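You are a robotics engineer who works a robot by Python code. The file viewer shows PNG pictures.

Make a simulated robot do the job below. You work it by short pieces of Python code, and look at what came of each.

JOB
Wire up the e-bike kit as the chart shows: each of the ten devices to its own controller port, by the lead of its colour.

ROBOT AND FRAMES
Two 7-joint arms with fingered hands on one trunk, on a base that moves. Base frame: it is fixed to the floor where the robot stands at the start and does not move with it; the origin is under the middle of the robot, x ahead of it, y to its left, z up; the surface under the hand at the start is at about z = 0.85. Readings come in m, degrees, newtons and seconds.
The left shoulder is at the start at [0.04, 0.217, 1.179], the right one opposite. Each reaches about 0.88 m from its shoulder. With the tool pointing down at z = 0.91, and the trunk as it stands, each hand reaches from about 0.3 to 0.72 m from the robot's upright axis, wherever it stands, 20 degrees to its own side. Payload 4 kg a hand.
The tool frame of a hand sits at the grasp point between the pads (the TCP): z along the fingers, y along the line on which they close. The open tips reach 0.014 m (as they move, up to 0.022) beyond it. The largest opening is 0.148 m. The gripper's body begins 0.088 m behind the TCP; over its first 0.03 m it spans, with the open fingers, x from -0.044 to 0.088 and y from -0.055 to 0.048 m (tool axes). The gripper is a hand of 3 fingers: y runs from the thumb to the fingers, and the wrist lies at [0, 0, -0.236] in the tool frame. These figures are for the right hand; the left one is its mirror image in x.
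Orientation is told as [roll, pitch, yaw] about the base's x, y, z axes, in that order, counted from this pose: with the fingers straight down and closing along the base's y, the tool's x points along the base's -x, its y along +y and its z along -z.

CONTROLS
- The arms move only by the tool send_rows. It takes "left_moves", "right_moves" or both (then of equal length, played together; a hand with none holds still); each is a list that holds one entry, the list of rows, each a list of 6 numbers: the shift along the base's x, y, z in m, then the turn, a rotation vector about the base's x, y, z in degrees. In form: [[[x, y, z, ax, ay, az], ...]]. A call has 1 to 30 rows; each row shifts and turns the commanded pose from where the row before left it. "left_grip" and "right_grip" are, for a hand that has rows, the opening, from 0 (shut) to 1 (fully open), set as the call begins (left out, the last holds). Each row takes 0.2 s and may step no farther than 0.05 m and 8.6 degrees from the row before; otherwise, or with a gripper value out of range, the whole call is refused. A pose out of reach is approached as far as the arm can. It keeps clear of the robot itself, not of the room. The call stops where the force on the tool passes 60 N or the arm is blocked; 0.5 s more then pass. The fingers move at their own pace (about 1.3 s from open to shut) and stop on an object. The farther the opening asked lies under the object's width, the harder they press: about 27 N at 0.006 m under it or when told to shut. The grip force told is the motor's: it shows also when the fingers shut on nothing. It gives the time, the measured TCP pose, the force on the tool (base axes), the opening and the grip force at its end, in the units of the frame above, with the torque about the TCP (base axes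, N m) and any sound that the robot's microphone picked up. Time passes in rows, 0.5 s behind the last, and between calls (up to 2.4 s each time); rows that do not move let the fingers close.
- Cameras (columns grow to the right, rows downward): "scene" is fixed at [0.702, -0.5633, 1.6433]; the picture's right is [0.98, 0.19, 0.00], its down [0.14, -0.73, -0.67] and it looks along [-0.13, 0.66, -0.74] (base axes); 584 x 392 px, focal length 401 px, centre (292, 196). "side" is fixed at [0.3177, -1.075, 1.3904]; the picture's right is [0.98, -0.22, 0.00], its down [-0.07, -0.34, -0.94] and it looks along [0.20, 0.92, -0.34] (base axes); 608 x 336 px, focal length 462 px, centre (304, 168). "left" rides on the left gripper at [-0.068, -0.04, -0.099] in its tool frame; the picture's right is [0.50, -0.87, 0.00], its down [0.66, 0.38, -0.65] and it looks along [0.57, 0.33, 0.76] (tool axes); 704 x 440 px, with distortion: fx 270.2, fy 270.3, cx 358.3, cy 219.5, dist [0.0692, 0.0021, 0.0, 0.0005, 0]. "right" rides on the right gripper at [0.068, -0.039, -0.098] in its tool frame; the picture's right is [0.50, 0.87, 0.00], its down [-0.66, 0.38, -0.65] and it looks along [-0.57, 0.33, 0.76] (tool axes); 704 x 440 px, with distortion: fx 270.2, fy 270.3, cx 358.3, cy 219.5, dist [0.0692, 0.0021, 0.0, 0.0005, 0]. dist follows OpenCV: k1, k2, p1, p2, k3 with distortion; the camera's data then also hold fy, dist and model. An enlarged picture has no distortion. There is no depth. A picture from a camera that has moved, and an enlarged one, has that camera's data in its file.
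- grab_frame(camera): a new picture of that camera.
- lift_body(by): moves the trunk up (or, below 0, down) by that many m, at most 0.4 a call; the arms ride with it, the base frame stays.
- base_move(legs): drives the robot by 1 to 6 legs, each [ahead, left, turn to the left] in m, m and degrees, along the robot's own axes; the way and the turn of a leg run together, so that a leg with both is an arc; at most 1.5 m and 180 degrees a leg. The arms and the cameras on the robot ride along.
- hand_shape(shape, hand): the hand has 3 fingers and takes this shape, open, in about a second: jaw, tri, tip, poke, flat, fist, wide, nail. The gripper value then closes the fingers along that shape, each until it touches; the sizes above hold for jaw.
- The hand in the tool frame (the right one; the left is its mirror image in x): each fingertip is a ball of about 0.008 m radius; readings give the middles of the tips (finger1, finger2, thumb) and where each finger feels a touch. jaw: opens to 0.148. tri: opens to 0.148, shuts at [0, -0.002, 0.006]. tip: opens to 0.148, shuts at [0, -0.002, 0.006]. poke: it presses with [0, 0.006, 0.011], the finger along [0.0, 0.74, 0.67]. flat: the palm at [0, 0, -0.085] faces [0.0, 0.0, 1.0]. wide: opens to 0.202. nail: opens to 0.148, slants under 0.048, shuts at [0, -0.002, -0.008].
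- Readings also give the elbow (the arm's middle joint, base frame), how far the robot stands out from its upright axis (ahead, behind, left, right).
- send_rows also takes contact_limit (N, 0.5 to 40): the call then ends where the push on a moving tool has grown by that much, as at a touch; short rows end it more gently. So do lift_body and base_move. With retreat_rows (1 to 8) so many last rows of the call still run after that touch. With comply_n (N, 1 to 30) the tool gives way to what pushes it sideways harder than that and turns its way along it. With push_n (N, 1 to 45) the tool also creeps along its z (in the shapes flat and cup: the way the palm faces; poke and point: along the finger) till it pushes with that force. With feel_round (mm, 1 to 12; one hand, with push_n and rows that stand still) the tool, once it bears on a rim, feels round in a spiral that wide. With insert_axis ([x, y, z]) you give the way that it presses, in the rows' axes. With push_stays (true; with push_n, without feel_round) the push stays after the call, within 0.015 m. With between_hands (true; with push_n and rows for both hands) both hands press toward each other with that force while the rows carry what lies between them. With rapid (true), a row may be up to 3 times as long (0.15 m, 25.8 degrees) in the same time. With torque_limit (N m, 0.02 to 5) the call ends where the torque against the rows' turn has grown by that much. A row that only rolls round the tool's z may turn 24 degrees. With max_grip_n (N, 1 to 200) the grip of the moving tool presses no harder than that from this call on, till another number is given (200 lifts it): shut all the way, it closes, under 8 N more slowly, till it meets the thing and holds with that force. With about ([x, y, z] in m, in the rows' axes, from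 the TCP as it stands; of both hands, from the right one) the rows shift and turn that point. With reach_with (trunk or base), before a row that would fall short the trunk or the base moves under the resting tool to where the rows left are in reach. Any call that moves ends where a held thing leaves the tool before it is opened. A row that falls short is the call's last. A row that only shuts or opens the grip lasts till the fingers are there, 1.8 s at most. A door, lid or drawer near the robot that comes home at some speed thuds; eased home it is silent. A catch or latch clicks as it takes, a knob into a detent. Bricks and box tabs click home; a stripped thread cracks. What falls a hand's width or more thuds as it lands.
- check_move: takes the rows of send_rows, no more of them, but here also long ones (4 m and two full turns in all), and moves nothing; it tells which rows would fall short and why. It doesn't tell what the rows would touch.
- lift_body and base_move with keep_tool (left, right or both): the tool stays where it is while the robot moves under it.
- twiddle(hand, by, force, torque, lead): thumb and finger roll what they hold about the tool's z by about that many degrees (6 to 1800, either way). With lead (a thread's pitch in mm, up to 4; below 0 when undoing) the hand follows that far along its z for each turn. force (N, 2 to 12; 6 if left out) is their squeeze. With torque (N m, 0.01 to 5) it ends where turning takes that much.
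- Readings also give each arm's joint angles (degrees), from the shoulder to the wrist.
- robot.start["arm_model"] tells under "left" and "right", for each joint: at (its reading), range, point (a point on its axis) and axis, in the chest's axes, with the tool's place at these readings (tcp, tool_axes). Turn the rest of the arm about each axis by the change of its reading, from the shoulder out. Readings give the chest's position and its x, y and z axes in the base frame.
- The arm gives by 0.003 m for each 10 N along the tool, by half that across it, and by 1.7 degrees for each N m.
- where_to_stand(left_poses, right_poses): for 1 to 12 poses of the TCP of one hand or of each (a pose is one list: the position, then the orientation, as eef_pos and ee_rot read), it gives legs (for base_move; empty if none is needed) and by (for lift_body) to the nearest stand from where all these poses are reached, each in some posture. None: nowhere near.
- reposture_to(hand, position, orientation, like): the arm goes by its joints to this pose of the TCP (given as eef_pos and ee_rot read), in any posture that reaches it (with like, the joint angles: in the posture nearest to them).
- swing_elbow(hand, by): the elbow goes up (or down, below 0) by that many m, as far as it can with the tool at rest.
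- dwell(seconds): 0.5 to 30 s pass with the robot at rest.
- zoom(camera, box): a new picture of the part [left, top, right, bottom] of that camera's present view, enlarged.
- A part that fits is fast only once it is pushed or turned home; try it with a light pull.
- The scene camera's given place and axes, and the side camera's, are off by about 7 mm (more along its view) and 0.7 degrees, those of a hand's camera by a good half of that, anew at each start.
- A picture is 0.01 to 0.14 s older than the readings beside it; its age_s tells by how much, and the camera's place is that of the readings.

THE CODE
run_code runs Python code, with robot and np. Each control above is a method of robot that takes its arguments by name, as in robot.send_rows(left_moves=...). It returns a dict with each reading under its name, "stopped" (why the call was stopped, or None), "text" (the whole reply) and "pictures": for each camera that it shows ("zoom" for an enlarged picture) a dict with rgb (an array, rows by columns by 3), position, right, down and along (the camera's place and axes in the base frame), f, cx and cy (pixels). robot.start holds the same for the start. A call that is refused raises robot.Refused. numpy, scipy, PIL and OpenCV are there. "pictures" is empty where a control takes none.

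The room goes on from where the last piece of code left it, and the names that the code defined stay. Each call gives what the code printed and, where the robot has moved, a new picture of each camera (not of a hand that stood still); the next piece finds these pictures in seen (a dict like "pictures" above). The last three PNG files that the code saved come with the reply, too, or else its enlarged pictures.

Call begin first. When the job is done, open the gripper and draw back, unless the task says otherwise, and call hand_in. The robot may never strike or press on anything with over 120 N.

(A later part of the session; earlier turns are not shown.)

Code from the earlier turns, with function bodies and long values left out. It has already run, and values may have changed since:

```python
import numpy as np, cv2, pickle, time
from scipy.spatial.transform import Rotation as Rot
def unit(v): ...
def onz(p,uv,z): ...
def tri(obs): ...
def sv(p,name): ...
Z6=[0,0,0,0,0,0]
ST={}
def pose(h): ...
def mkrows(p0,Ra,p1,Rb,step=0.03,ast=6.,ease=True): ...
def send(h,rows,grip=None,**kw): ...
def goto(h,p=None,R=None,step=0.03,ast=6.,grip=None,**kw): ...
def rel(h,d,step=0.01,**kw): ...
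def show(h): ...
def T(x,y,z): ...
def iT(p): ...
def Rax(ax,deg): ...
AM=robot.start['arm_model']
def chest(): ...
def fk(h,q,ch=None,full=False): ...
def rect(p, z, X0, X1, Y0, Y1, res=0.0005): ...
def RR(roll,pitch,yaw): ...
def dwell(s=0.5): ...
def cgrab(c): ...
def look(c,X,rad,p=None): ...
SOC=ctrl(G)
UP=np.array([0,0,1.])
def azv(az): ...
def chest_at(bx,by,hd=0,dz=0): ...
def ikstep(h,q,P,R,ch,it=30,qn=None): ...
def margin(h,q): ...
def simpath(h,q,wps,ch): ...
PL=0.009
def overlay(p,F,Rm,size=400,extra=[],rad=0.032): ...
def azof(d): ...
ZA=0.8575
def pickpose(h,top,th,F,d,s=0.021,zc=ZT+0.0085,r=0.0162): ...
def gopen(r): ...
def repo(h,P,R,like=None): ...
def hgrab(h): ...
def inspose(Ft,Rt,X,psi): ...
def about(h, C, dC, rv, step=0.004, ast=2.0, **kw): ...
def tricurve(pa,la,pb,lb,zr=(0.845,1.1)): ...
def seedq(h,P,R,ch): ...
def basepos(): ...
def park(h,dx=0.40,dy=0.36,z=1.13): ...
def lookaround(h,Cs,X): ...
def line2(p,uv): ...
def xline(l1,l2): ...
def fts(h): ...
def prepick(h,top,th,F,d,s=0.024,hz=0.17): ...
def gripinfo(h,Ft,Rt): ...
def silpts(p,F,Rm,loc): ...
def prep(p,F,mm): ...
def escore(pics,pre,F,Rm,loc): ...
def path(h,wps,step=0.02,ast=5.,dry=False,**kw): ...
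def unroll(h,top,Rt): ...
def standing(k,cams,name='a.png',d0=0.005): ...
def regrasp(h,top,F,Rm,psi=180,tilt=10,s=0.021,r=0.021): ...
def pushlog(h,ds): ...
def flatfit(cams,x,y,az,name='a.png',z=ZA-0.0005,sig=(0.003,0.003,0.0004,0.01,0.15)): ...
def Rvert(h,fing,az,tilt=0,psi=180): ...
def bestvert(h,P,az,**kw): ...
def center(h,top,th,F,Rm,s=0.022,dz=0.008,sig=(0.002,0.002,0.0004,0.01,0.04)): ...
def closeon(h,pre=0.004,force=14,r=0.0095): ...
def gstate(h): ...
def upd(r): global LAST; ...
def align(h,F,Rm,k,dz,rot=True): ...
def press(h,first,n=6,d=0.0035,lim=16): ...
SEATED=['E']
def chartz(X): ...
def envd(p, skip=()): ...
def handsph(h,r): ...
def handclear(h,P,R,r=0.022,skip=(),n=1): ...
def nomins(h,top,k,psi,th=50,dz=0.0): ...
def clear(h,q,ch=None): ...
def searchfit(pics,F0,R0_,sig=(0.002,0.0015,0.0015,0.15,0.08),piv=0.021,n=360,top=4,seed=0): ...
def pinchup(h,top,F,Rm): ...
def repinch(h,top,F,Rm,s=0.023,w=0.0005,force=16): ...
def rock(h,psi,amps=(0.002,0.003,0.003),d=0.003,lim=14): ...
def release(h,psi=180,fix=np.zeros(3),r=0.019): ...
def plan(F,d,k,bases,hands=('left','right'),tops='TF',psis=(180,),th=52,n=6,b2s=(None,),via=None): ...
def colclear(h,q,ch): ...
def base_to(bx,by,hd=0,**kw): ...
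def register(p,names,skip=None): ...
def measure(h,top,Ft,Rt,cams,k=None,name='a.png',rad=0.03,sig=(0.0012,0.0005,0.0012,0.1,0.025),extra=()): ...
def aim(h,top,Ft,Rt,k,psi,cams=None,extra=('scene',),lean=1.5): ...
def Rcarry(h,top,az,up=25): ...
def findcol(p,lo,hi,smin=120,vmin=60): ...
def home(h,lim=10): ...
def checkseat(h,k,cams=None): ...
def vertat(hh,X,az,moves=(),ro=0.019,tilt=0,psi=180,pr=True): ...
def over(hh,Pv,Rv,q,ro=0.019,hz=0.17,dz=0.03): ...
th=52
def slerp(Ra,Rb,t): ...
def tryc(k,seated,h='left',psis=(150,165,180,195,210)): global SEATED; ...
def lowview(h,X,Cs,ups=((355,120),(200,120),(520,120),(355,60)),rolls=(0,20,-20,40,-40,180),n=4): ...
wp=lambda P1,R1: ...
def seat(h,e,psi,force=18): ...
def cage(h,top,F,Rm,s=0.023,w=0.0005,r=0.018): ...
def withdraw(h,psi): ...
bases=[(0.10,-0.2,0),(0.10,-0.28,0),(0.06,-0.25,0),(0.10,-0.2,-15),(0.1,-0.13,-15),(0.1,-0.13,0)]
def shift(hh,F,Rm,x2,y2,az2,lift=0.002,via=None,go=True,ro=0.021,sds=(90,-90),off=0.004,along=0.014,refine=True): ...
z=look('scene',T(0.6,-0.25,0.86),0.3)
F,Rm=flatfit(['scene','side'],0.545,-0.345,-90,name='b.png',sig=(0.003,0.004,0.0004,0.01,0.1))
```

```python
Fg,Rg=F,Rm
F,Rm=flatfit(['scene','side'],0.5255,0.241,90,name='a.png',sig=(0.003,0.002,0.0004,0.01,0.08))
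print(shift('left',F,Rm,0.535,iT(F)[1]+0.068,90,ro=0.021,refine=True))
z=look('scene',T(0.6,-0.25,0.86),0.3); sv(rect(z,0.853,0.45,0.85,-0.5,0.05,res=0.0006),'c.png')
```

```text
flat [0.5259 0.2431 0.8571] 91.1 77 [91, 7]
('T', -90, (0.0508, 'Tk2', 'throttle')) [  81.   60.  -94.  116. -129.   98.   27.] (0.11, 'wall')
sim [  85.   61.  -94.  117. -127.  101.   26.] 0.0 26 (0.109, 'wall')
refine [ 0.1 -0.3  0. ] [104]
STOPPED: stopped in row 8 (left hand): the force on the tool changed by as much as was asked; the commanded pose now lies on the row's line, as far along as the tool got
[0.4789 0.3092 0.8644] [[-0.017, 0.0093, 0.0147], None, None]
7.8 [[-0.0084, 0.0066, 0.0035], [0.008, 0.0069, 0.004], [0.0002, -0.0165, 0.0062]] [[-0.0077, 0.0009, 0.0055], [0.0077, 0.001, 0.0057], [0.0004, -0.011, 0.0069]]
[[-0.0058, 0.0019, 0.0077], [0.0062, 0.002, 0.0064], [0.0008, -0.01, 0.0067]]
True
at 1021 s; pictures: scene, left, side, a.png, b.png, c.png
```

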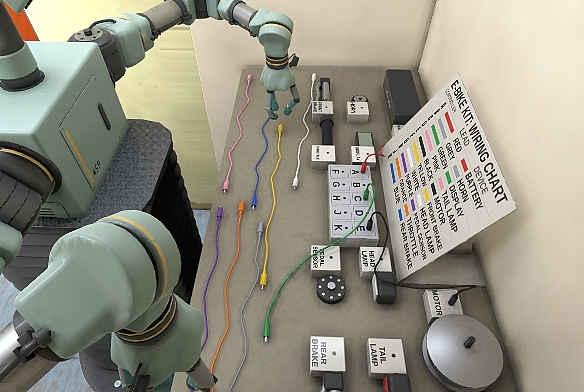

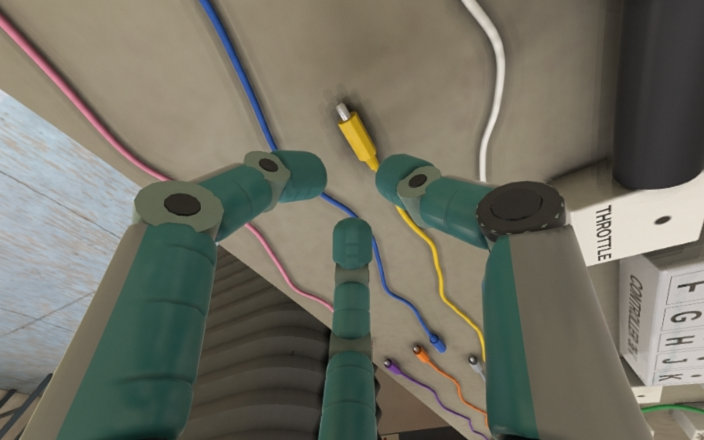

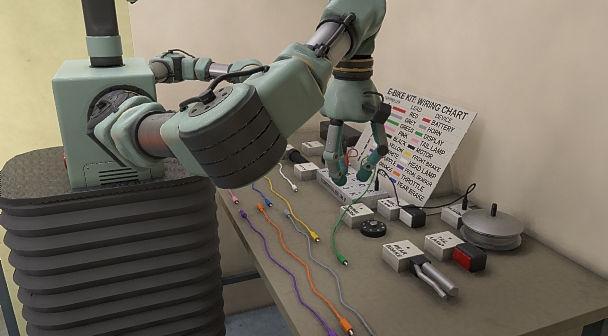

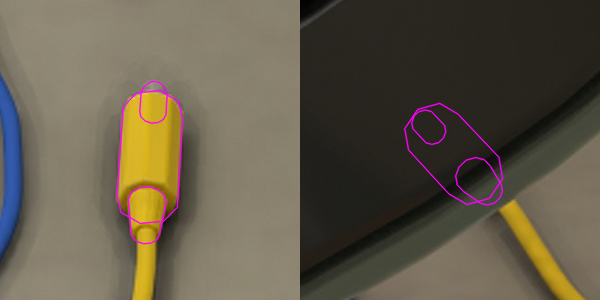

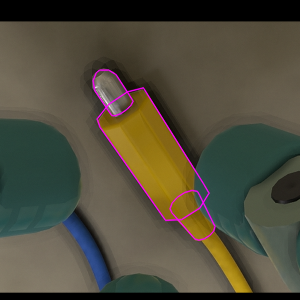

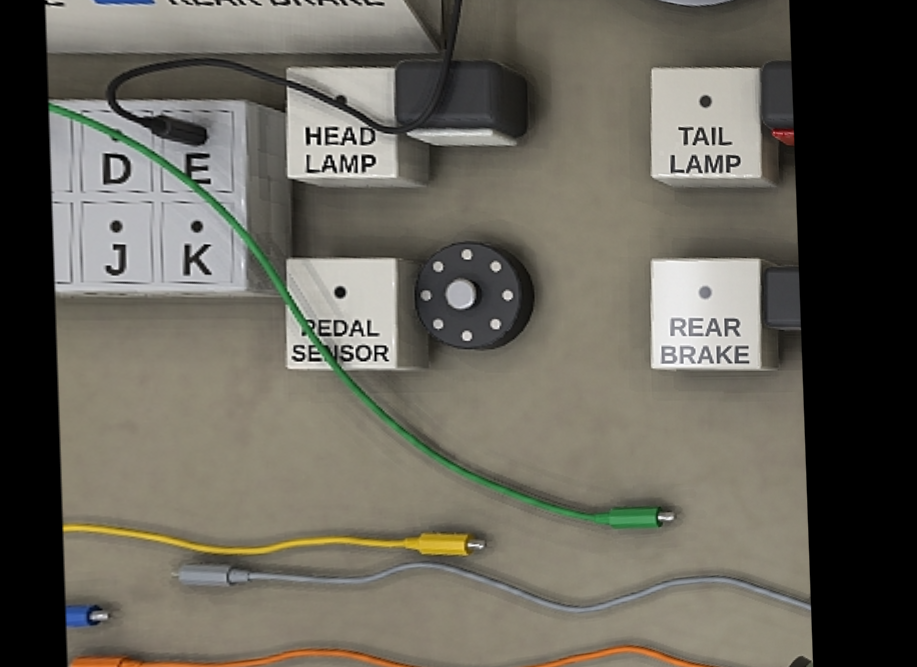

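```python
h='left'; top='T'; k='DISP'; psi=180
goto(h,np.r_[pose(h)[0][:2],1.08])
F,Rm=Fg,Rg
o=plan(F,Rm[:,0],k,[(0.10,-0.2,0),(0.10,-0.2,-10),(0.10,-0.24,0),(0.10,-0.24,-10)],hands=('left',),tops='T',psis=(170,180),n=4)
base_to(*o[0][3]); psi=o[0][5]
prepick(h,top,th,F,Rm[:,0],s=0.022)
F,Rm,pz=center(h,top,th,F,Rm,s=0.022,sig=(0.002,0.002,0.0004,0.01,0.04))
sv(overlay(pz,F,Rm,400),'a.png')
wp=lambda P1,R1:[(pose(h)[0]+T(0.01,0.03,0.07),pose(h)[1]),(T(0.66,-0.05,1.10),slerp(pose(h)[1],R1,0.6)),(P1+0.14*UP-T(0.01,0.02,0),R1),(P1,R1)]
X,Ri=nomins(h,top,k,psi,th); print(path(h,wp(X+0.03*UP,Ri)+[(X,Ri)],dry=True))
```

```text
25 left T (0.1, -0.2, 0) None 180 [  61.   22.  -81.  101. -115.   49.  -31.] [  93.   50. -112.   84. -128.   48. -143.] 29 (0.062, 'table') 0.126 (0.123, 'cableA') (0.0353, 'f2k2', 'ped') (0.0188, 'Tk2', 'THR')
25 left T (0.1, -0.2, -10) None 180 [  59.   34.  -80.  110. -122.   46.  -20.] [  94.   66. -112.   93. -134.   51. -140.] 26 (0.066, 'table') 0.134 (0.124, 'cableA') (0.0353, 'f2k2', 'ped') (0.0188, 'Tk2', 'THR')
19 left T (0.1, -0.24, 0) None 180 [  60.   28.  -80.  104. -111.   49.  -36.] [  91.   53. -108.   80. -123.   47. -153.] 19 (0.063, 'table') 0.134 (0.125, 'cableA') (0.0353, 'f2k2', 'ped') (0.0188, 'Tk2', 'THR')
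18 left T (0.1, -0.24, -10) None 180 [  58.   40.  -79.  113. -117.   45.  -25.] [  91.   70. -107.   89. -128.   49. -149.] 18 (0.072, 'table') 0.14 (0.129, 'cableA') (0.0353, 'f2k2', 'ped') (0.0188, 'Tk2', 'THR')
base [ 0.1052 -0.1965 -0.2   ]
q [  69.   22.  -92.  102. -111.   39.  -24.] (0.085, 'table') (0.202, 'table')
left p [0.5853, -0.2345, 0.8976] rpy [-51.9, 0.2, 10.5] F [-0.6, -0.7, -0.4] gap 0.028 gf 0.1 q [70.1, 23.0, -89.0, 105.2, -112.5, 42.7, -21.3] elb [0.4389, 0.207, 1.064]
plug [ 0.5406 -0.3485  0.8574] -88.6 pinch [-0.0209  0.0006  0.0112] yaw -0.0 [109]
sim [  94.   51. -113.   85. -129.   47. -141.] 0.0001 18 (0.128, 'cableA')
True
at 1032 s; pictures: scene, right, left, side, a.png
```

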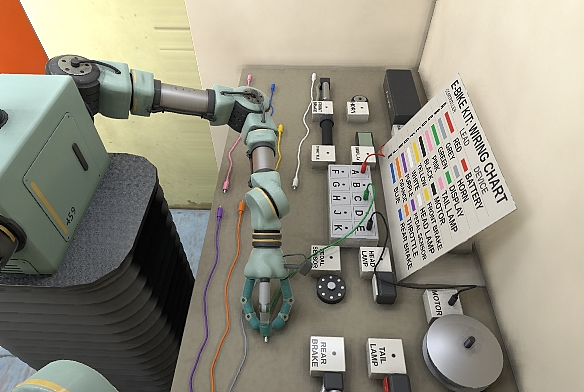

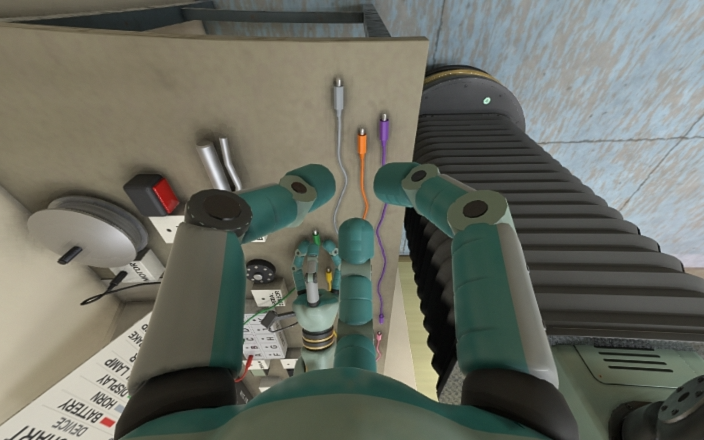

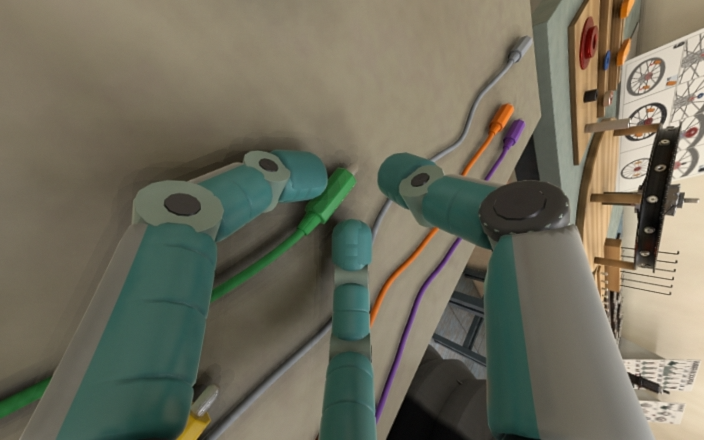

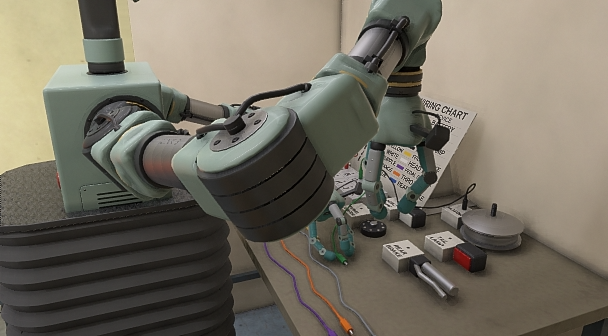

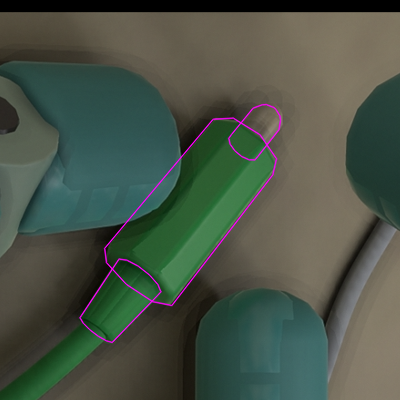

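```python
CS=np.array(cgrab('side')['position']); CC=np.array(cgrab('scene')['position'])
def armsph(h,q,ch=None):
    P,R,pts,ax=fk(h,q,ch,True); el=pts[3]; wr=P-0.236*R[:,2]; sh=pts[1]
    return [(sh+(el-sh)*k,0.075) for k in (0,0.33,0.66)]+[(el,0.09)]+[(el+(wr-el)*k,0.06) for k in (0.25,0.5,0.75,1)]+[(P-0.12*R[:,2],0.07),(P-0.04*R[:,2],0.06)]
def los(h,q,C,Xs,ch=None):
    b=9
    for X in Xs:
        d=unit(X-C)
        for p,r in armsph(h,q,ch):
            v=p-C; b=min(b,np.linalg.norm(v-d*np.clip(v@d,0,np.linalg.norm(X-C)))-r)
    return round(float(b),3)
print(np.array(AM['right']['range']).tolist())
bx,by,hd=basepos(); c=[]
for dx in (0.05,0.12,0.2):
  for dy in (0.42,0.5,0.58):
    for z in (1.0,1.1):
      for yaw in (60,20,-20):
        P=T(bx+dx,by-dy,z); R=RR(0,0,yaw)
        q,e=ikstep('right',ST['right_joint angles'],P,R,chest(),60)
        if e>1e-3: continue
        c.append((los('right',q,CS,[SOC['HORN'],SOC['C'],SOC['TAIL'],T(0.5,0,0.86)]),round(margin('right',q)),colclear('right',q,chest()),dx,dy,z,yaw,q.round(0),iT(fk('right',q,None,True)[2][3]).round(2)))
c.sort(key=lambda t:-(min(t[0],0.04)*300+min(t[1],20)))
for t in c[:8]: print(*t)
```

```text
[[-66.0, 170.0], [-23.0, 147.0], [-147.0, 147.0], [2.0, 144.0], [-164.0, 164.0], [-164.0, 164.0], [-172.0, 172.0]]
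0.031 13 0.247 0.05 0.58 1.0 60 [ 104.  134.  -80.  124. -146.  146.  -40.] [-0.09 -0.7   1.13]
0.031 13 0.247 0.05 0.58 1.0 20 [ 103.  134.  -80.  124. -145.  145.    1.] [-0.09 -0.7   1.13]
0.031 13 0.247 0.05 0.58 1.0 -20 [ 104.  134.  -80.  124. -146.  146.   40.] [-0.09 -0.7   1.13]
0.046 10 0.272 0.05 0.5 1.1 60 [  89.  132.  -52.  133. -128.  154.  -28.] [-0.09 -0.7   1.21]
0.046 10 0.272 0.05 0.5 1.1 20 [  89.  132.  -52.  133. -128.  154.   12.] [-0.09 -0.7   1.21]
0.046 10 0.272 0.05 0.5 1.1 -20 [  89.  132.  -52.  133. -128.  154.   52.] [-0.09 -0.7   1.2 ]
0.023 13 0.278 0.05 0.58 1.1 20 [  86.  132.  -58.  118. -136.  151.   -3.] [-0.09 -0.7   1.21]
0.023 12 0.278 0.05 0.58 1.1 60 [  86.  132.  -58.  118. -136.  152.  -43.] [-0.09 -0.7   1.21]
at 1032 s; pictures: none, as the robot has not moved
```

```python
rel('left',[0,0,0.03],step=0.01)
P,R=pose('right'); q=np.array(ST['right_joint angles']); print(q)
R2=Rax(UP,-140)@R
o,w,mm,_=simpath('right',q,[(P+T(-0.03,-0.05,0),Rax(UP,-70)@R),(P+T(-0.06,-0.08,0),R2)],chest()); print(o,w,mm)
assert path('right',[(P+T(-0.03,-0.05,0),Rax(UP,-70)@R),(P+T(-0.06,-0.08,0),R2)],ast=8); dwell()
```

```text
[ 125.2   74.6  -95.9  110.9 -130.3  147.7    9.7]
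[array([ 133.,   81., -103.,  109., -140.,  156.,   63.]), array([ 160.,   86., -128.,  109., -151.,  163.,  118.])] 0.0259 1
sim [ 160.   86. -128.  109. -151.  163.  118.] 0.0259 1 (0.181, 'bench')
at 1039 s; pictures: scene, right, left, side
```

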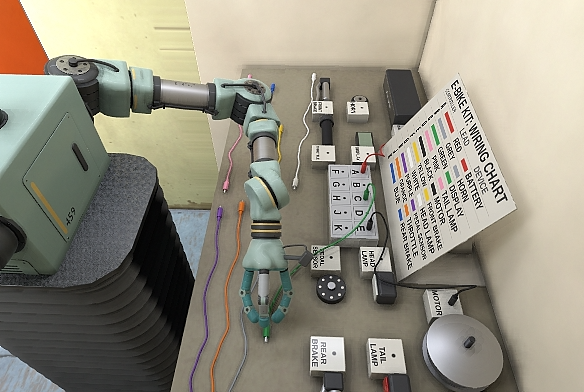

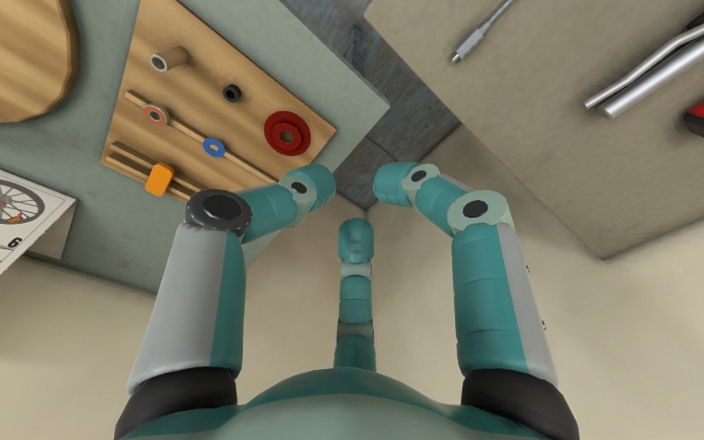

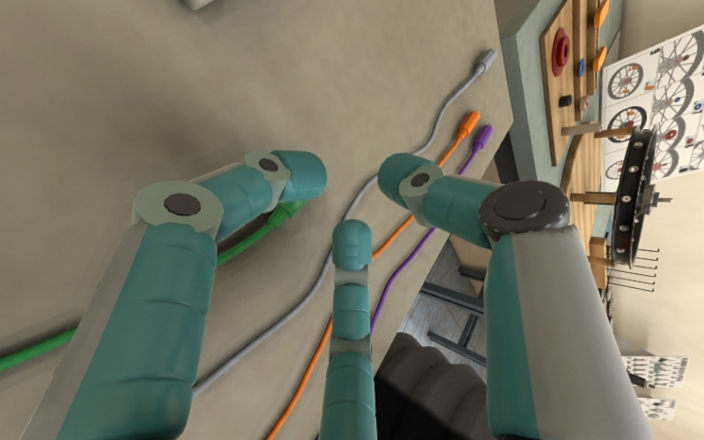

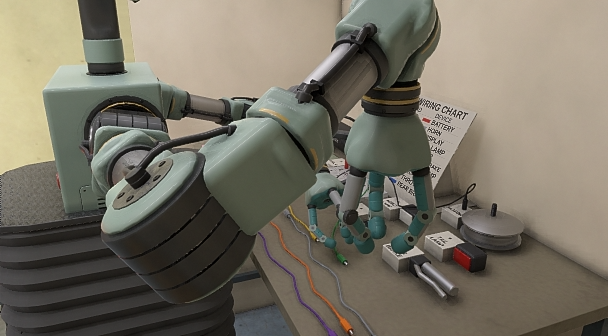

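```python
pr=cgrab('right'); pl=cgrab('left')
for a,b in [((287,133),(561,48)),((214,147),(581,68))]:
    X,e=tri([(pr,a),(pl,b)]); print(iT(X),e)
zb=X[2]-0.02
print('corner',iT(onz(pr,(389,105),zb)),iT(onz(pr,(290,15),zb)),'disc',iT(onz(pr,(75,40),zb+0.02)),iT(onz(pr,(40,115),zb+0.02)))
show('right')
P,R=pose('right'); assert path('right',[(P+T(0.0,0.03,0.0),Rax(UP,70)@R),(P+T(0.04,0.08,0.0),Rax(UP,140)@R)],ast=8); dwell()
rel('left',T(0.0,0.05,0.2),step=0.03); dwell(); pl2=cgrab('left'); sv(np.vstack([pl['rgb'][:,400:],pl2['rgb'][:,400:]]),'a.png')
```

```text
[ 0.3755 -0.824   0.8603] [0.0043, 0.0043]
[ 0.303  -0.9035  0.8679] [0.0001, 0.0001]
corner [ 0.4605 -0.7032  0.8479] [ 0.3086 -0.7066  0.8479] disc [ 0.1501 -0.8761  0.8679] [ 0.1292 -0.9997  0.8679]
right p [0.5095, -0.6271, 1.13] rpy [0.1, 0.2, -70.8] F [0.4, -0.6, 0.3] gap 0.0233 gf 0.1 q [168.5, 85.4, -135.8, 109.4, -149.3, 165.8, 119.7] elb [0.2886, -0.7434, 1.227]
sim [ 143.   74. -117.  113. -120.  138.   16.] 0.0186 1 (0.195, 'bench')
at 1047 s; pictures: scene, right, left, side, a.png
```

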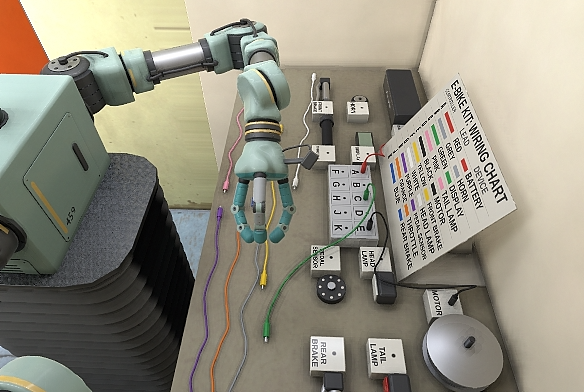

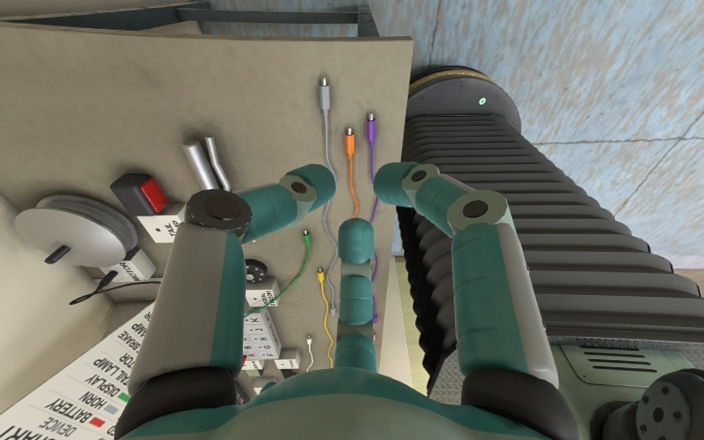

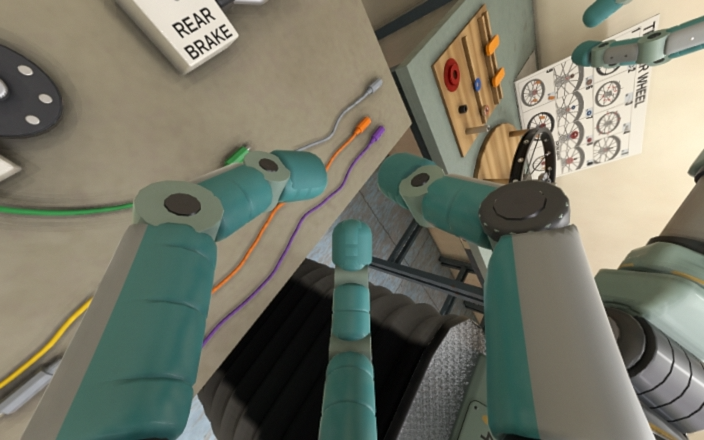

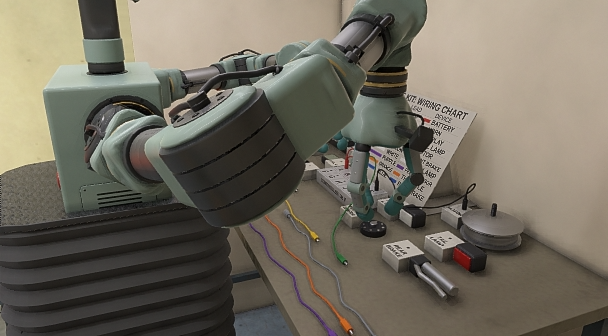

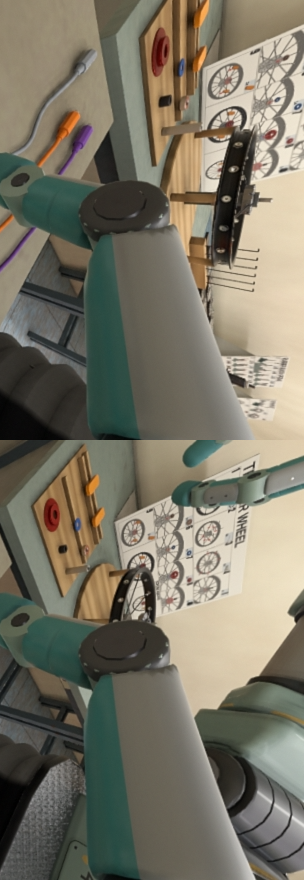

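```python
_clear0=clear
def clear(h,q,ch=None):
    b=_clear0(h,q,ch)
    for p,r in armsph(h,q,ch):
        p=iT(p)
        if p[1]<-0.78+r and p[0]<0.48+r: b=min(b,(round(float(p[2]-r-1.06),3),'wheel'))
    return b
rng=np.random.default_rng(1); c=[]; chs=[chest_at(0.1,y) for y in (-0.12,-0.22,-0.33)]
tg=[SOC['HORN'],SOC['C'],SOC['TAIL'],SOC['THR'],T(0.55,0,0.86)]
for i in range(1500):
    q=np.array([rng.uniform(70,150),rng.uniform(100,137),rng.uniform(-130,-50),rng.uniform(100,135),-130,rng.uniform(60,145),10])
    S_=armsph('right',q,chs[1]); zl=min(p[2]-r for p,r in S_[2:]); yl=min(iT(p)[1]-r for p,r in S_)
    if zl<1.12: continue
    l=min(los('right',q,CS,tg,ch) for ch in chs); P,R=fk('right',q,chs[1])
    c.append((min(l,0.05)*400+min(margin('right',q),15)+yl*30-abs(P[2]-1.25)*30,l,round(zl,2),round(yl,2),q.round(0),iT(P).round(2),iT(R[:,2]).round(2)))
c.sort(key=lambda t:-t[0])
for t in c[:6]: print(*t[1:])
```

```text
-0.011 1.12 -0.92 [  76.  129.  -50.  105. -130.  136.   10.] [ 0.19 -0.87  1.14] [ 0.11 -0.14 -0.98]
-0.014 1.13 -0.97 [  83.  131.  -54.  108. -130.  112.   10.] [ 0.21 -0.93  1.15] [ 0.29 -0.42 -0.86]
-0.023 1.14 -0.97 [  74.  134.  -54.  115. -130.  101.   10.] [ 0.22 -0.93  1.17] [ 0.24 -0.56 -0.79]
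-0.03 1.13 -0.99 [  75.  134.  -61.  116. -130.   80.   10.] [ 0.26 -0.96  1.16] [ 0.39 -0.63 -0.67]
-0.054 1.13 -0.89 [  81.  118.  -50.  125. -130.   94.   10.] [ 0.38 -0.84  1.18] [ 0.61 -0.43 -0.67]
-0.059 1.12 -0.91 [  86.  132.  -50.  129. -130.   74.   10.] [ 0.32 -0.87  1.26] [ 0.72 -0.59 -0.35]
at 1047 s; pictures: none, as the robot has not moved
```

```python
def stowR(tg,go=True):
    bx,by,hd=basepos(); c=[]
    for dx in (0.03,0.08,0.14):
      for dy in (0.48,0.55,0.62):
        for z in (1.17,1.22):
          for tl in (0,25):
            P=T(bx+dx,by-dy,z); R=Rax(azv(180),tl)@RR(0,0,20)
            q,e=ikstep('right',[89,125,-55,125,-128,140,12],P,R,chest(),40)
            if e>1e-3: continue
            l=los('right',q,CS,tg); cl=clear('right',q)
            c.append((min(l,0.03)*500+min(margin('right',q),15)+min(cl[0],0.05)*300-dy*10,l,cl,round(margin('right',q)),dx,dy,z,tl,q,P,R))
    c.sort(key=lambda t:-t[0]); b=c[0]; print(*b[1:8],b[8].round(0))
    q0=np.array(ST['right_joint angles']); cl=min(clear('right',q0+(b[8]-q0)*t) for t in np.linspace(0,1,12)); print('way',cl)
    if go:
        assert cl[0]>0.025
        repo('right',b[9],b[10],b[8]); show('right')
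P,R=pose('right'); goto('right',P+0.05*UP,Rax(azv(180),15)@R); show('right')
stowR([SOC['DISP'],SOC['C']],go=False)
```

```text
right p [0.5327, -0.5422, 1.1794] rpy [-7.4, 12.8, 68.1] F [0.3, 0.1, 0.0] gap 0.0233 gf 0.1 q [154.2, 64.6, -124.9, 115.7, -128.4, 147.9, 13.1] elb [0.346, -0.6871, 1.3364]
0.057 (0.09, 'wheel') 15 0.08 0.55 1.17 0 [  69.  131.  -39.  115. -122.  149.    6.]
way (0.01, 'wheel')
at 1048 s; pictures: scene, right, side
```

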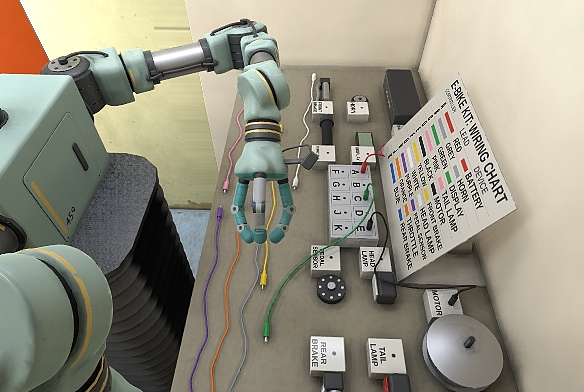

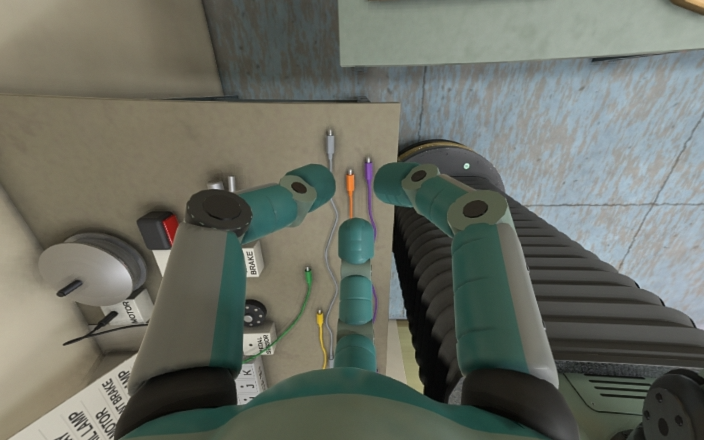

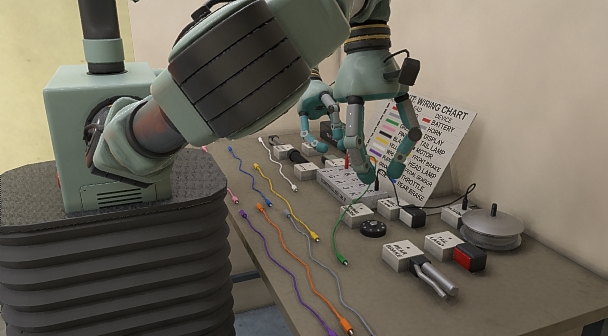

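```python
P,R=pose('right'); bx,by,hd=basepos()
P2=T(bx+0.36,by-0.42,1.32); R2=Rax(azv(180),10)@R
assert path('right',[(P2,R2)]); show('right'); QHR=np.array(ST['right_joint angles']); RHR=Rax(UP,-hd)@pose('right')[1]
print(los('right',QHR,CS,[SOC['DISP'],SOC['C'],SOC['HORN']]),los('right',QHR,CC,[SOC['DISP'],SOC['C'],SOC['TAIL']]))
Pp,Rp=pickpose(h,top,th,F,Rm[:,0],s=0.022)
assert path(h,[(Pp+0.03*UP,Rp)],step=0.03)
F,Rm,pz=center(h,top,th,F,Rm,s=0.022,sig=(0.002,0.002,0.0004,0.01,0.04))
X,Ri=nomins(h,top,k,psi,th); print(path(h,wp(X+0.03*UP,Ri)+[(X,Ri)],dry=True))
```

```text
sim [ 166.   41. -138.   93. -127.  152.   -8.] 0.0001 4 (0.416, 'bench')
right p [0.5577, -0.5323, 1.3195] rpy [-12.6, 21.5, 66.5] F [0.0, 0.2, 1.1] gap 0.0233 gf 0.1 q [166.9, 41.5, -138.9, 93.4, -127.5, 152.8, -8.6] elb [0.3225, -0.5992, 1.4554]
0.112 0.114
sim [  70.   23.  -89.  104. -112.   42.  -22.] 0.0 31 (0.11, 'table')
plug [ 0.5408 -0.3479  0.8573] -88.8 pinch [-0.0201 -0.0017  0.01  ] yaw -0.4 [103]
plug [ 0.541  -0.3487  0.8574] -88.8 pinch [-0.0217  0.0004  0.0109] yaw -0.5 [108]
sim [  94.   51. -114.   85. -129.   47. -141.] 0.0001 17 (0.126, 'cableA')
True
at 1056 s; pictures: scene, right, left, side, 1636_zoom.png, 1640_zoom.png
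```

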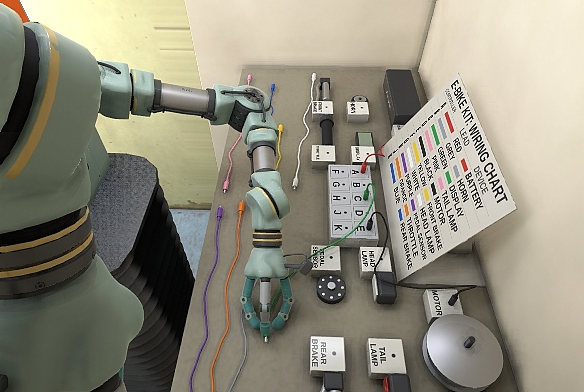

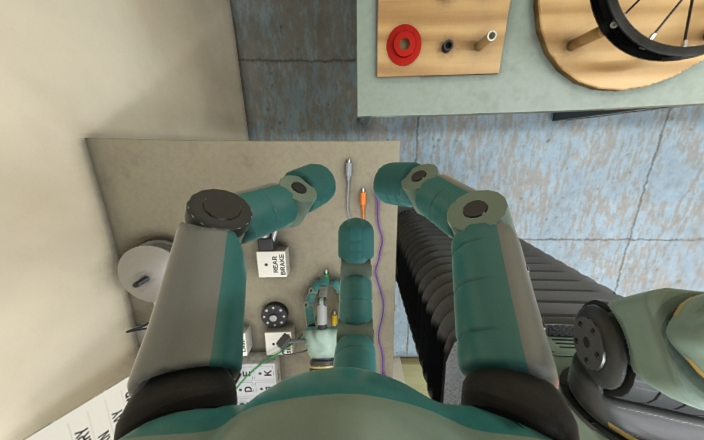

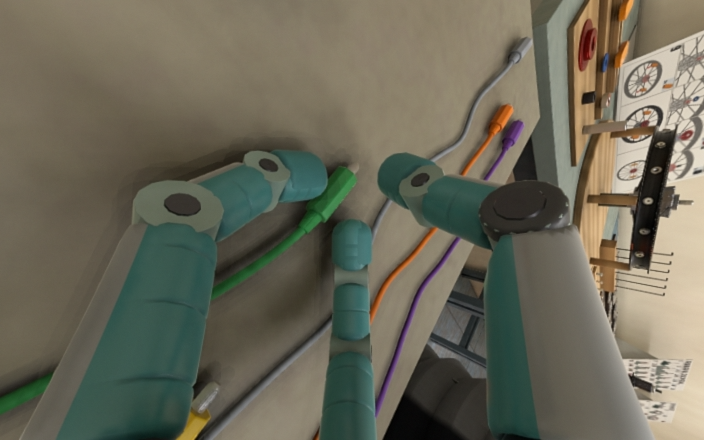

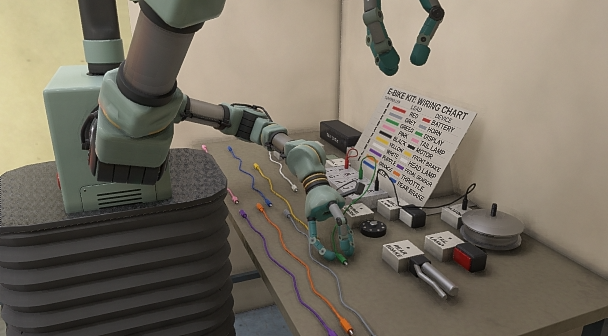

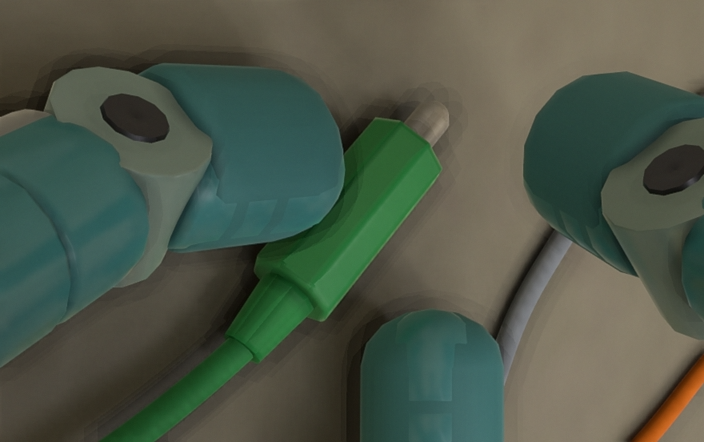

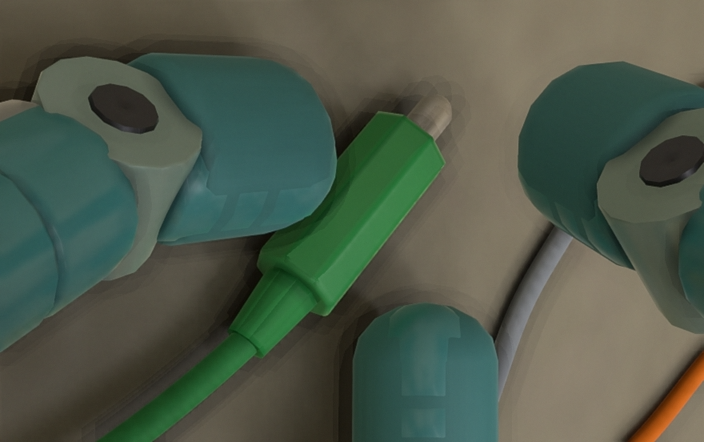

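```python
def aim(h,top,Ft,Rt,k,psi,cams=None,extra=('scene',),lean=1.0):
    cams=cams or [h,'side']; dv=unit(-UP-np.tan(np.radians(lean))*azv(psi))
    Ft=Ft-0.002*Rt[:,2]
    F,Rm,Ft,Rt=measure(h,top,Ft,Rt,cams,k,name=None,sig=(0.0015,0.0007,0.002,0.1,0.025)); pred=None
    for dz in (0.007,0.0045):
        tip=F+PL*Rm[:,0]
        if pred is not None: tip=0.75*tip+0.25*pred
        rv=np.cross(Rm[:,0],dv); rv*=(np.linalg.norm(rv)>0.02)
        P,R=pose(h); dR=Rot.from_rotvec(rv).as_matrix(); pred=SOC[k]+dz*UP
        send(h,mkrows(P,R,pred+dR@(P-tip),dR@R,0.007,3,ease=False)+[Z6])
        F,Rm,Ft,Rt=measure(h,top,Ft,Rt,cams,k,name='a.png' if dz<0.005 else None,extra=extra if dz<0.005 else (),sig=(0.0012,0.0006,0.0015,0.08,0.025))
    tip=0.8*(F+PL*Rm[:,0])+0.2*pred
    return SOC[k]-tip,Ft,Rt
F,Rm,Ft,Rt=pinchup(h,top,F,Rm)
P1,R1=inspose(Ft,Rt,SOC[k]+0.03*UP,psi)
assert path(h,wp(P1,R1),step=0.035,ast=7); gstate(h)
e,Ft,Rt=aim(h,top,Ft,Rt,k,psi); print(iT(e)*1000)
```

```text
STOPPED: stopped in row 8 (left hand): the force on the tool changed by as much as was asked; the commanded pose now lies on the row's line, as far along as the tool got
touch1 0.8709 [[-0.0215, 0.0174, 0.0112], [0.0225, 0.0182, 0.0112], None]
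STOPPED: stopped in row 5 (left hand): the force on the tool changed by as much as was asked; the commanded pose now lies on the row's line, as far along as the tool got
touch2 0.8686 [0.3, -1.3, 1.0]
shut 0.8645 [0.1, 0.5, 3.99] 13.9 [[-0.0107, 0.0017, 0.0032], [0.0113, 0.0019, 0.0042], [0.0, -0.0078, 0.0028]] [[-0.0057, 0.0031, 0.0056], [0.0063, 0.0028, 0.0055], [0.0006, -0.0039, 0.0055]]
1064.5 gf 14.3 gap 0.0115 [[-0.0102, 0.0027, 0.004], [0.0102, 0.0021, 0.0041], [0.0, -0.0047, 0.0011]] [[-0.0063, 0.0025, 0.009], [0.0059, 0.0028, 0.0083], None]
1064.5 d [ 0.014 -0.998  0.067] x [-0.3  0.1 -0.7 -4.  -0.6] score 41 [50] | theta 48 pinch [-21.6  -0.2   4.4] | tip-hole None []
sim [  97.   53. -113.   89. -132.   47. -138.] 0.0001 23 (0.147, 'table')
1073.2 gf 14.2 gap 0.0085 [[-0.0102, 0.0027, 0.004], [0.0103, 0.001, 0.0052], [0.0004, -0.0041, 0.002]] [[-0.0062, 0.0035, 0.009], [0.0055, 0.0036, 0.0088], None]
1073.2 d [-0.073 -0.017 -0.997] x [ 0.9 -0.1  1.  -4.1  0.4] score 82 [53, 53] | theta 44 pinch [-21.3   0.    5.5] | tip-hole [-1.  -2.8 20.6] [(1, [0.0, -0.5, -0.3]), (1, [-0.1, 0.1, 0.1])]
1074.1 d [ 0.019 -0.004 -1.   ] x [ 0.1 -0.   0.   0.   0.1] score 76 [55, 45] | theta 44 pinch [-21.4  -0.    5.4] | tip-hole [-0.1  1.   8.6] [(1, [-0.0, -1.1, -0.9]), (1, [-0.1, -0.1, -0.2])]
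1074.7 d [ 0.007 -0.004 -1.   ] x [-0.2 -0.  -0.  -0.6  0.1] score 73 [47, 46] | theta 44 pinch [-21.1  -0.    5.4] | tip-hole [-0.1  0.2  4.6] [(1, [0.2, -1.4, -0.9]), (1, [-0.1, -0.0, -0.2]), (1, [-0.2, -0.1, -0.2])]
[ 0.0851 -0.1594 -4.5567]
at 1075 s; pictures: scene, left, side, b.png, a.png
```

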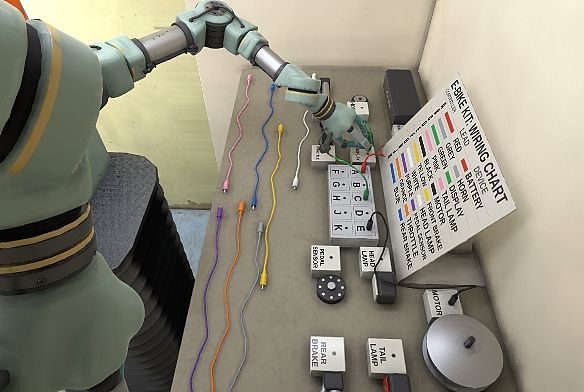

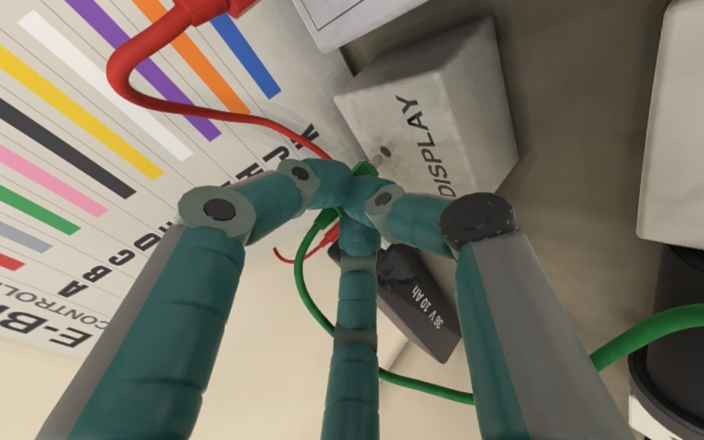

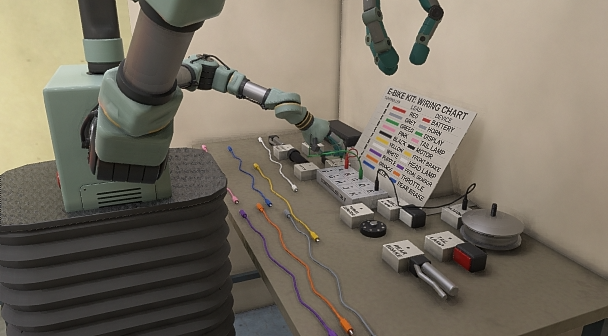

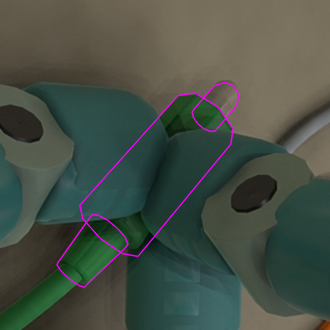

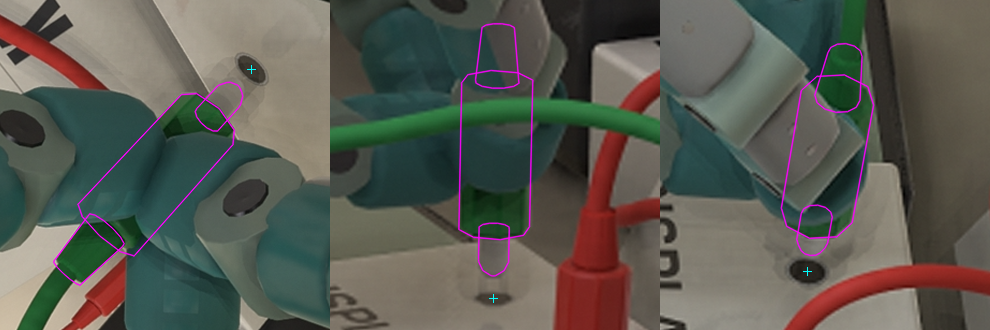

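```python
def rock(h,psi,amps=(0.002,0.003,0.003),d=0.003,lim=14):
    a=-azv(psi); b=azv(psi+90)
    for A in amps:
        f=ST[h+'_force'][2]; dz=d if f<lim-4 else 0.0
        pts=[np.zeros(3)]+[A*(a*(np.cos(t)*0.75+0.25)+b*np.sin(t)) for t in np.arange(9)*np.pi/4]+[np.zeros(3)]
        rows=[[float(v) for v in (q-p_)-UP*dz/10]+[0,0,0] for p_,q in zip(pts[:-1],pts[1:])]
        r=send(h,rows); print('rock',ST['time_s'],iT(pose(h)[0]),'F',iT(r[h+'_force']).round(1),r.get(h+'_touch'))
        if 'snap' in r['text']: return 'snap'
        if r['stopped'] or r.get(h+'_touch') is None: return 'lost'
    return 'end'
res=seat(h,e,psi); print(res)
if res=='snap':
    home(h); release(h,psi); checkseat(h,k,[h,'side'])
else: F,Rm=standing(k,['side',h])
```

```text
1076.4 [0.7717 0.1648 0.9157] F [ 0.8 -0.1  2.3] gf 14.2 [[-0.0058, 0.0039, 0.0105], [0.0058, 0.0022, 0.0091], None]
1077.2 [0.7715 0.1651 0.9143] F [-0.6  0.4  5.3] gf 17.9 [[-0.0061, 0.0047, 0.0107], [0.0061, 0.0039, 0.0103], None]
1077.8 [0.7732 0.1651 0.912 ] F [-0.5  0.1  8.4] gf 17.9 [[-0.0063, 0.0049, 0.0116], [0.0056, 0.0049, 0.0113], None]
rock 1080.2 [0.7736 0.1642 0.9106] F [-1. -0. 10.] [[-0.0055, 0.0049, 0.01], [0.0062, 0.005, 0.0112], [0.0001, 0.0005, 0.0061]]
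rock 1082.5 [0.7735 0.1655 0.9097] F [-2.7 -0.7 10.7] [[-0.0059, 0.0045, 0.011], [0.0058, 0.0061, 0.011], [-0.0007, -0.0001, 0.0074]]
rock 1084.8 [0.7733 0.1657 0.9095] F [-4.  -0.7  9.8] [[-0.0059, 0.0056, 0.0111], [0.0059, 0.0053, 0.0101], [-0.0002, -0.0005, 0.0077]]
end
reg [None, None]
DISP face-hole mm [ 1.  -0.4  5.2] d [-0.076  0.065 -0.995] 68 [48, 52]
at 1085 s; pictures: scene, left, side, a.png
```

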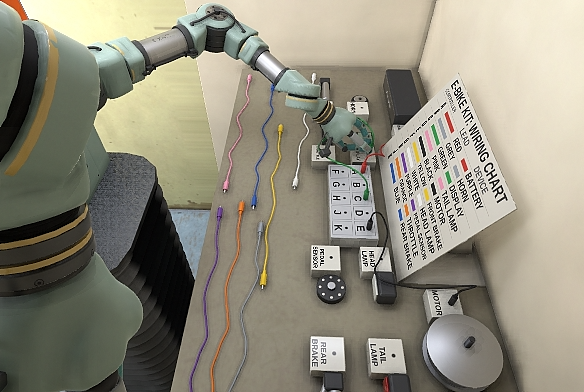

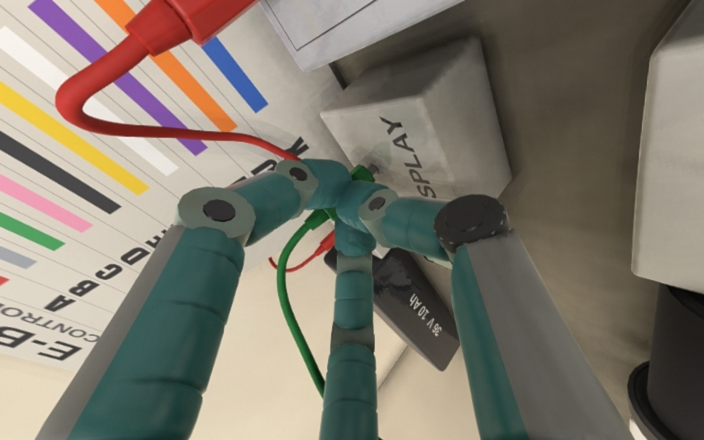

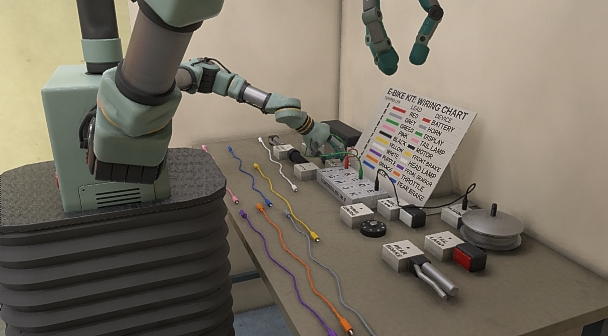

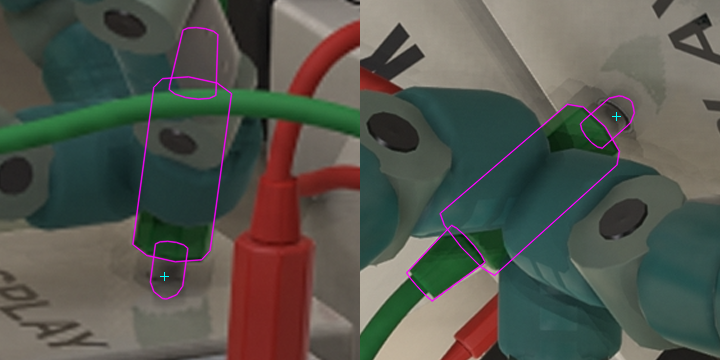

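```python
top_=F-0.02*Rm[:,0]; fix=SOC[k]-top_; fix[2]=0; print(iT(fix))
r=send(h,[[float(v) for v in fix/2]+[0,0,0]]*2+[[0,0,-0.0015,0,0,0]]*2); print(iT(r[h+'_force']).round(1),r.get(h+'_touch'))
res='snap' if 'snap' in r['text'] else rock(h,psi,amps=(0.0015,0.002),lim=17); print(res)
if res=='snap':
    home(h); release(h,psi); checkseat(h,k,[h,'side'])
else: F,Rm=standing(k,['side',h])
```

```text
[-0.0025  0.0017  0.    ]
[-0.  -0.2 10.8] [[-0.0065, 0.0049, 0.011], [0.006, 0.0063, 0.0106], None]
rock 1088.2 [0.7709 0.1662 0.9048] F [-1.6 -0.   9.3] [[-0.0061, 0.0056, 0.0109], [0.0054, 0.0055, 0.0096], None]
  >> heard: snap
rock 1090.5 [0.7707 0.1654 0.9015] F [-1.4 -1.2 12.6] [[-0.0061, 0.0054, 0.0115], [0.0054, 0.0048, 0.01], None]
snap
home [0.7707 0.1655 0.9027] [-1.1 -1.3 15.1] True
unloaded [ 0.5 -0.4  3.8]
[ 3.9 -0.5  7.7] [None, None, [0.0004, -0.0241, 0.0108]]
DISP face-hole mm [0.2 0.2 0.5] d [ 0.025  0.005 -1.   ] 137 [77, 73]
at 1096 s; pictures: scene, left, side, a.png
```

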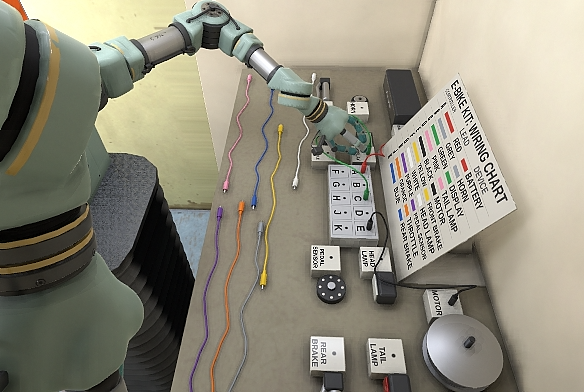

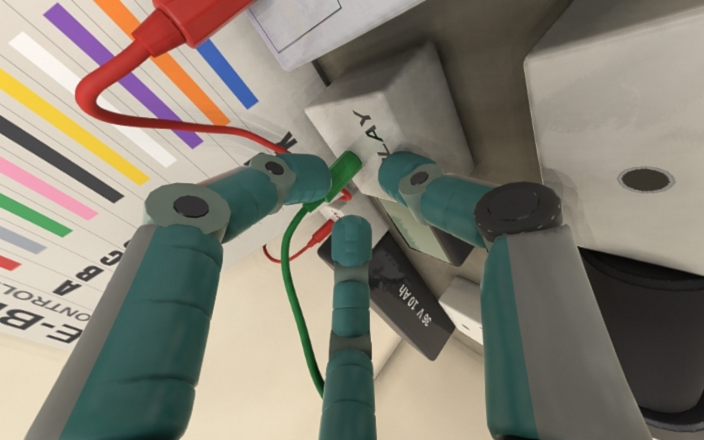

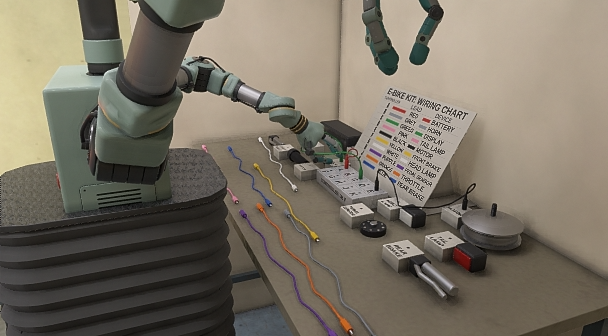

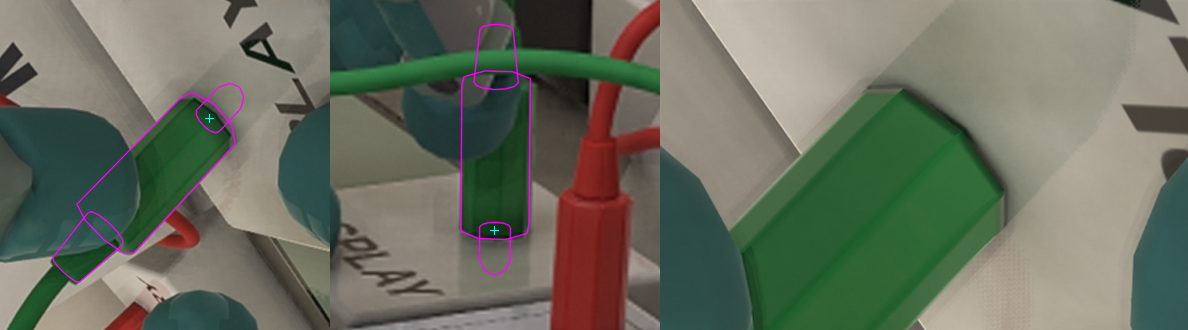

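```python
SEATED.append('DISP')
X=T(0.72,0.13,0.92); sv(np.hstack([look('scene',X,0.16)['rgb'][28:364],look('side',X,0.16)['rgb']]),'a.png')
```

```text
at 1096 s; pictures: a.png
```

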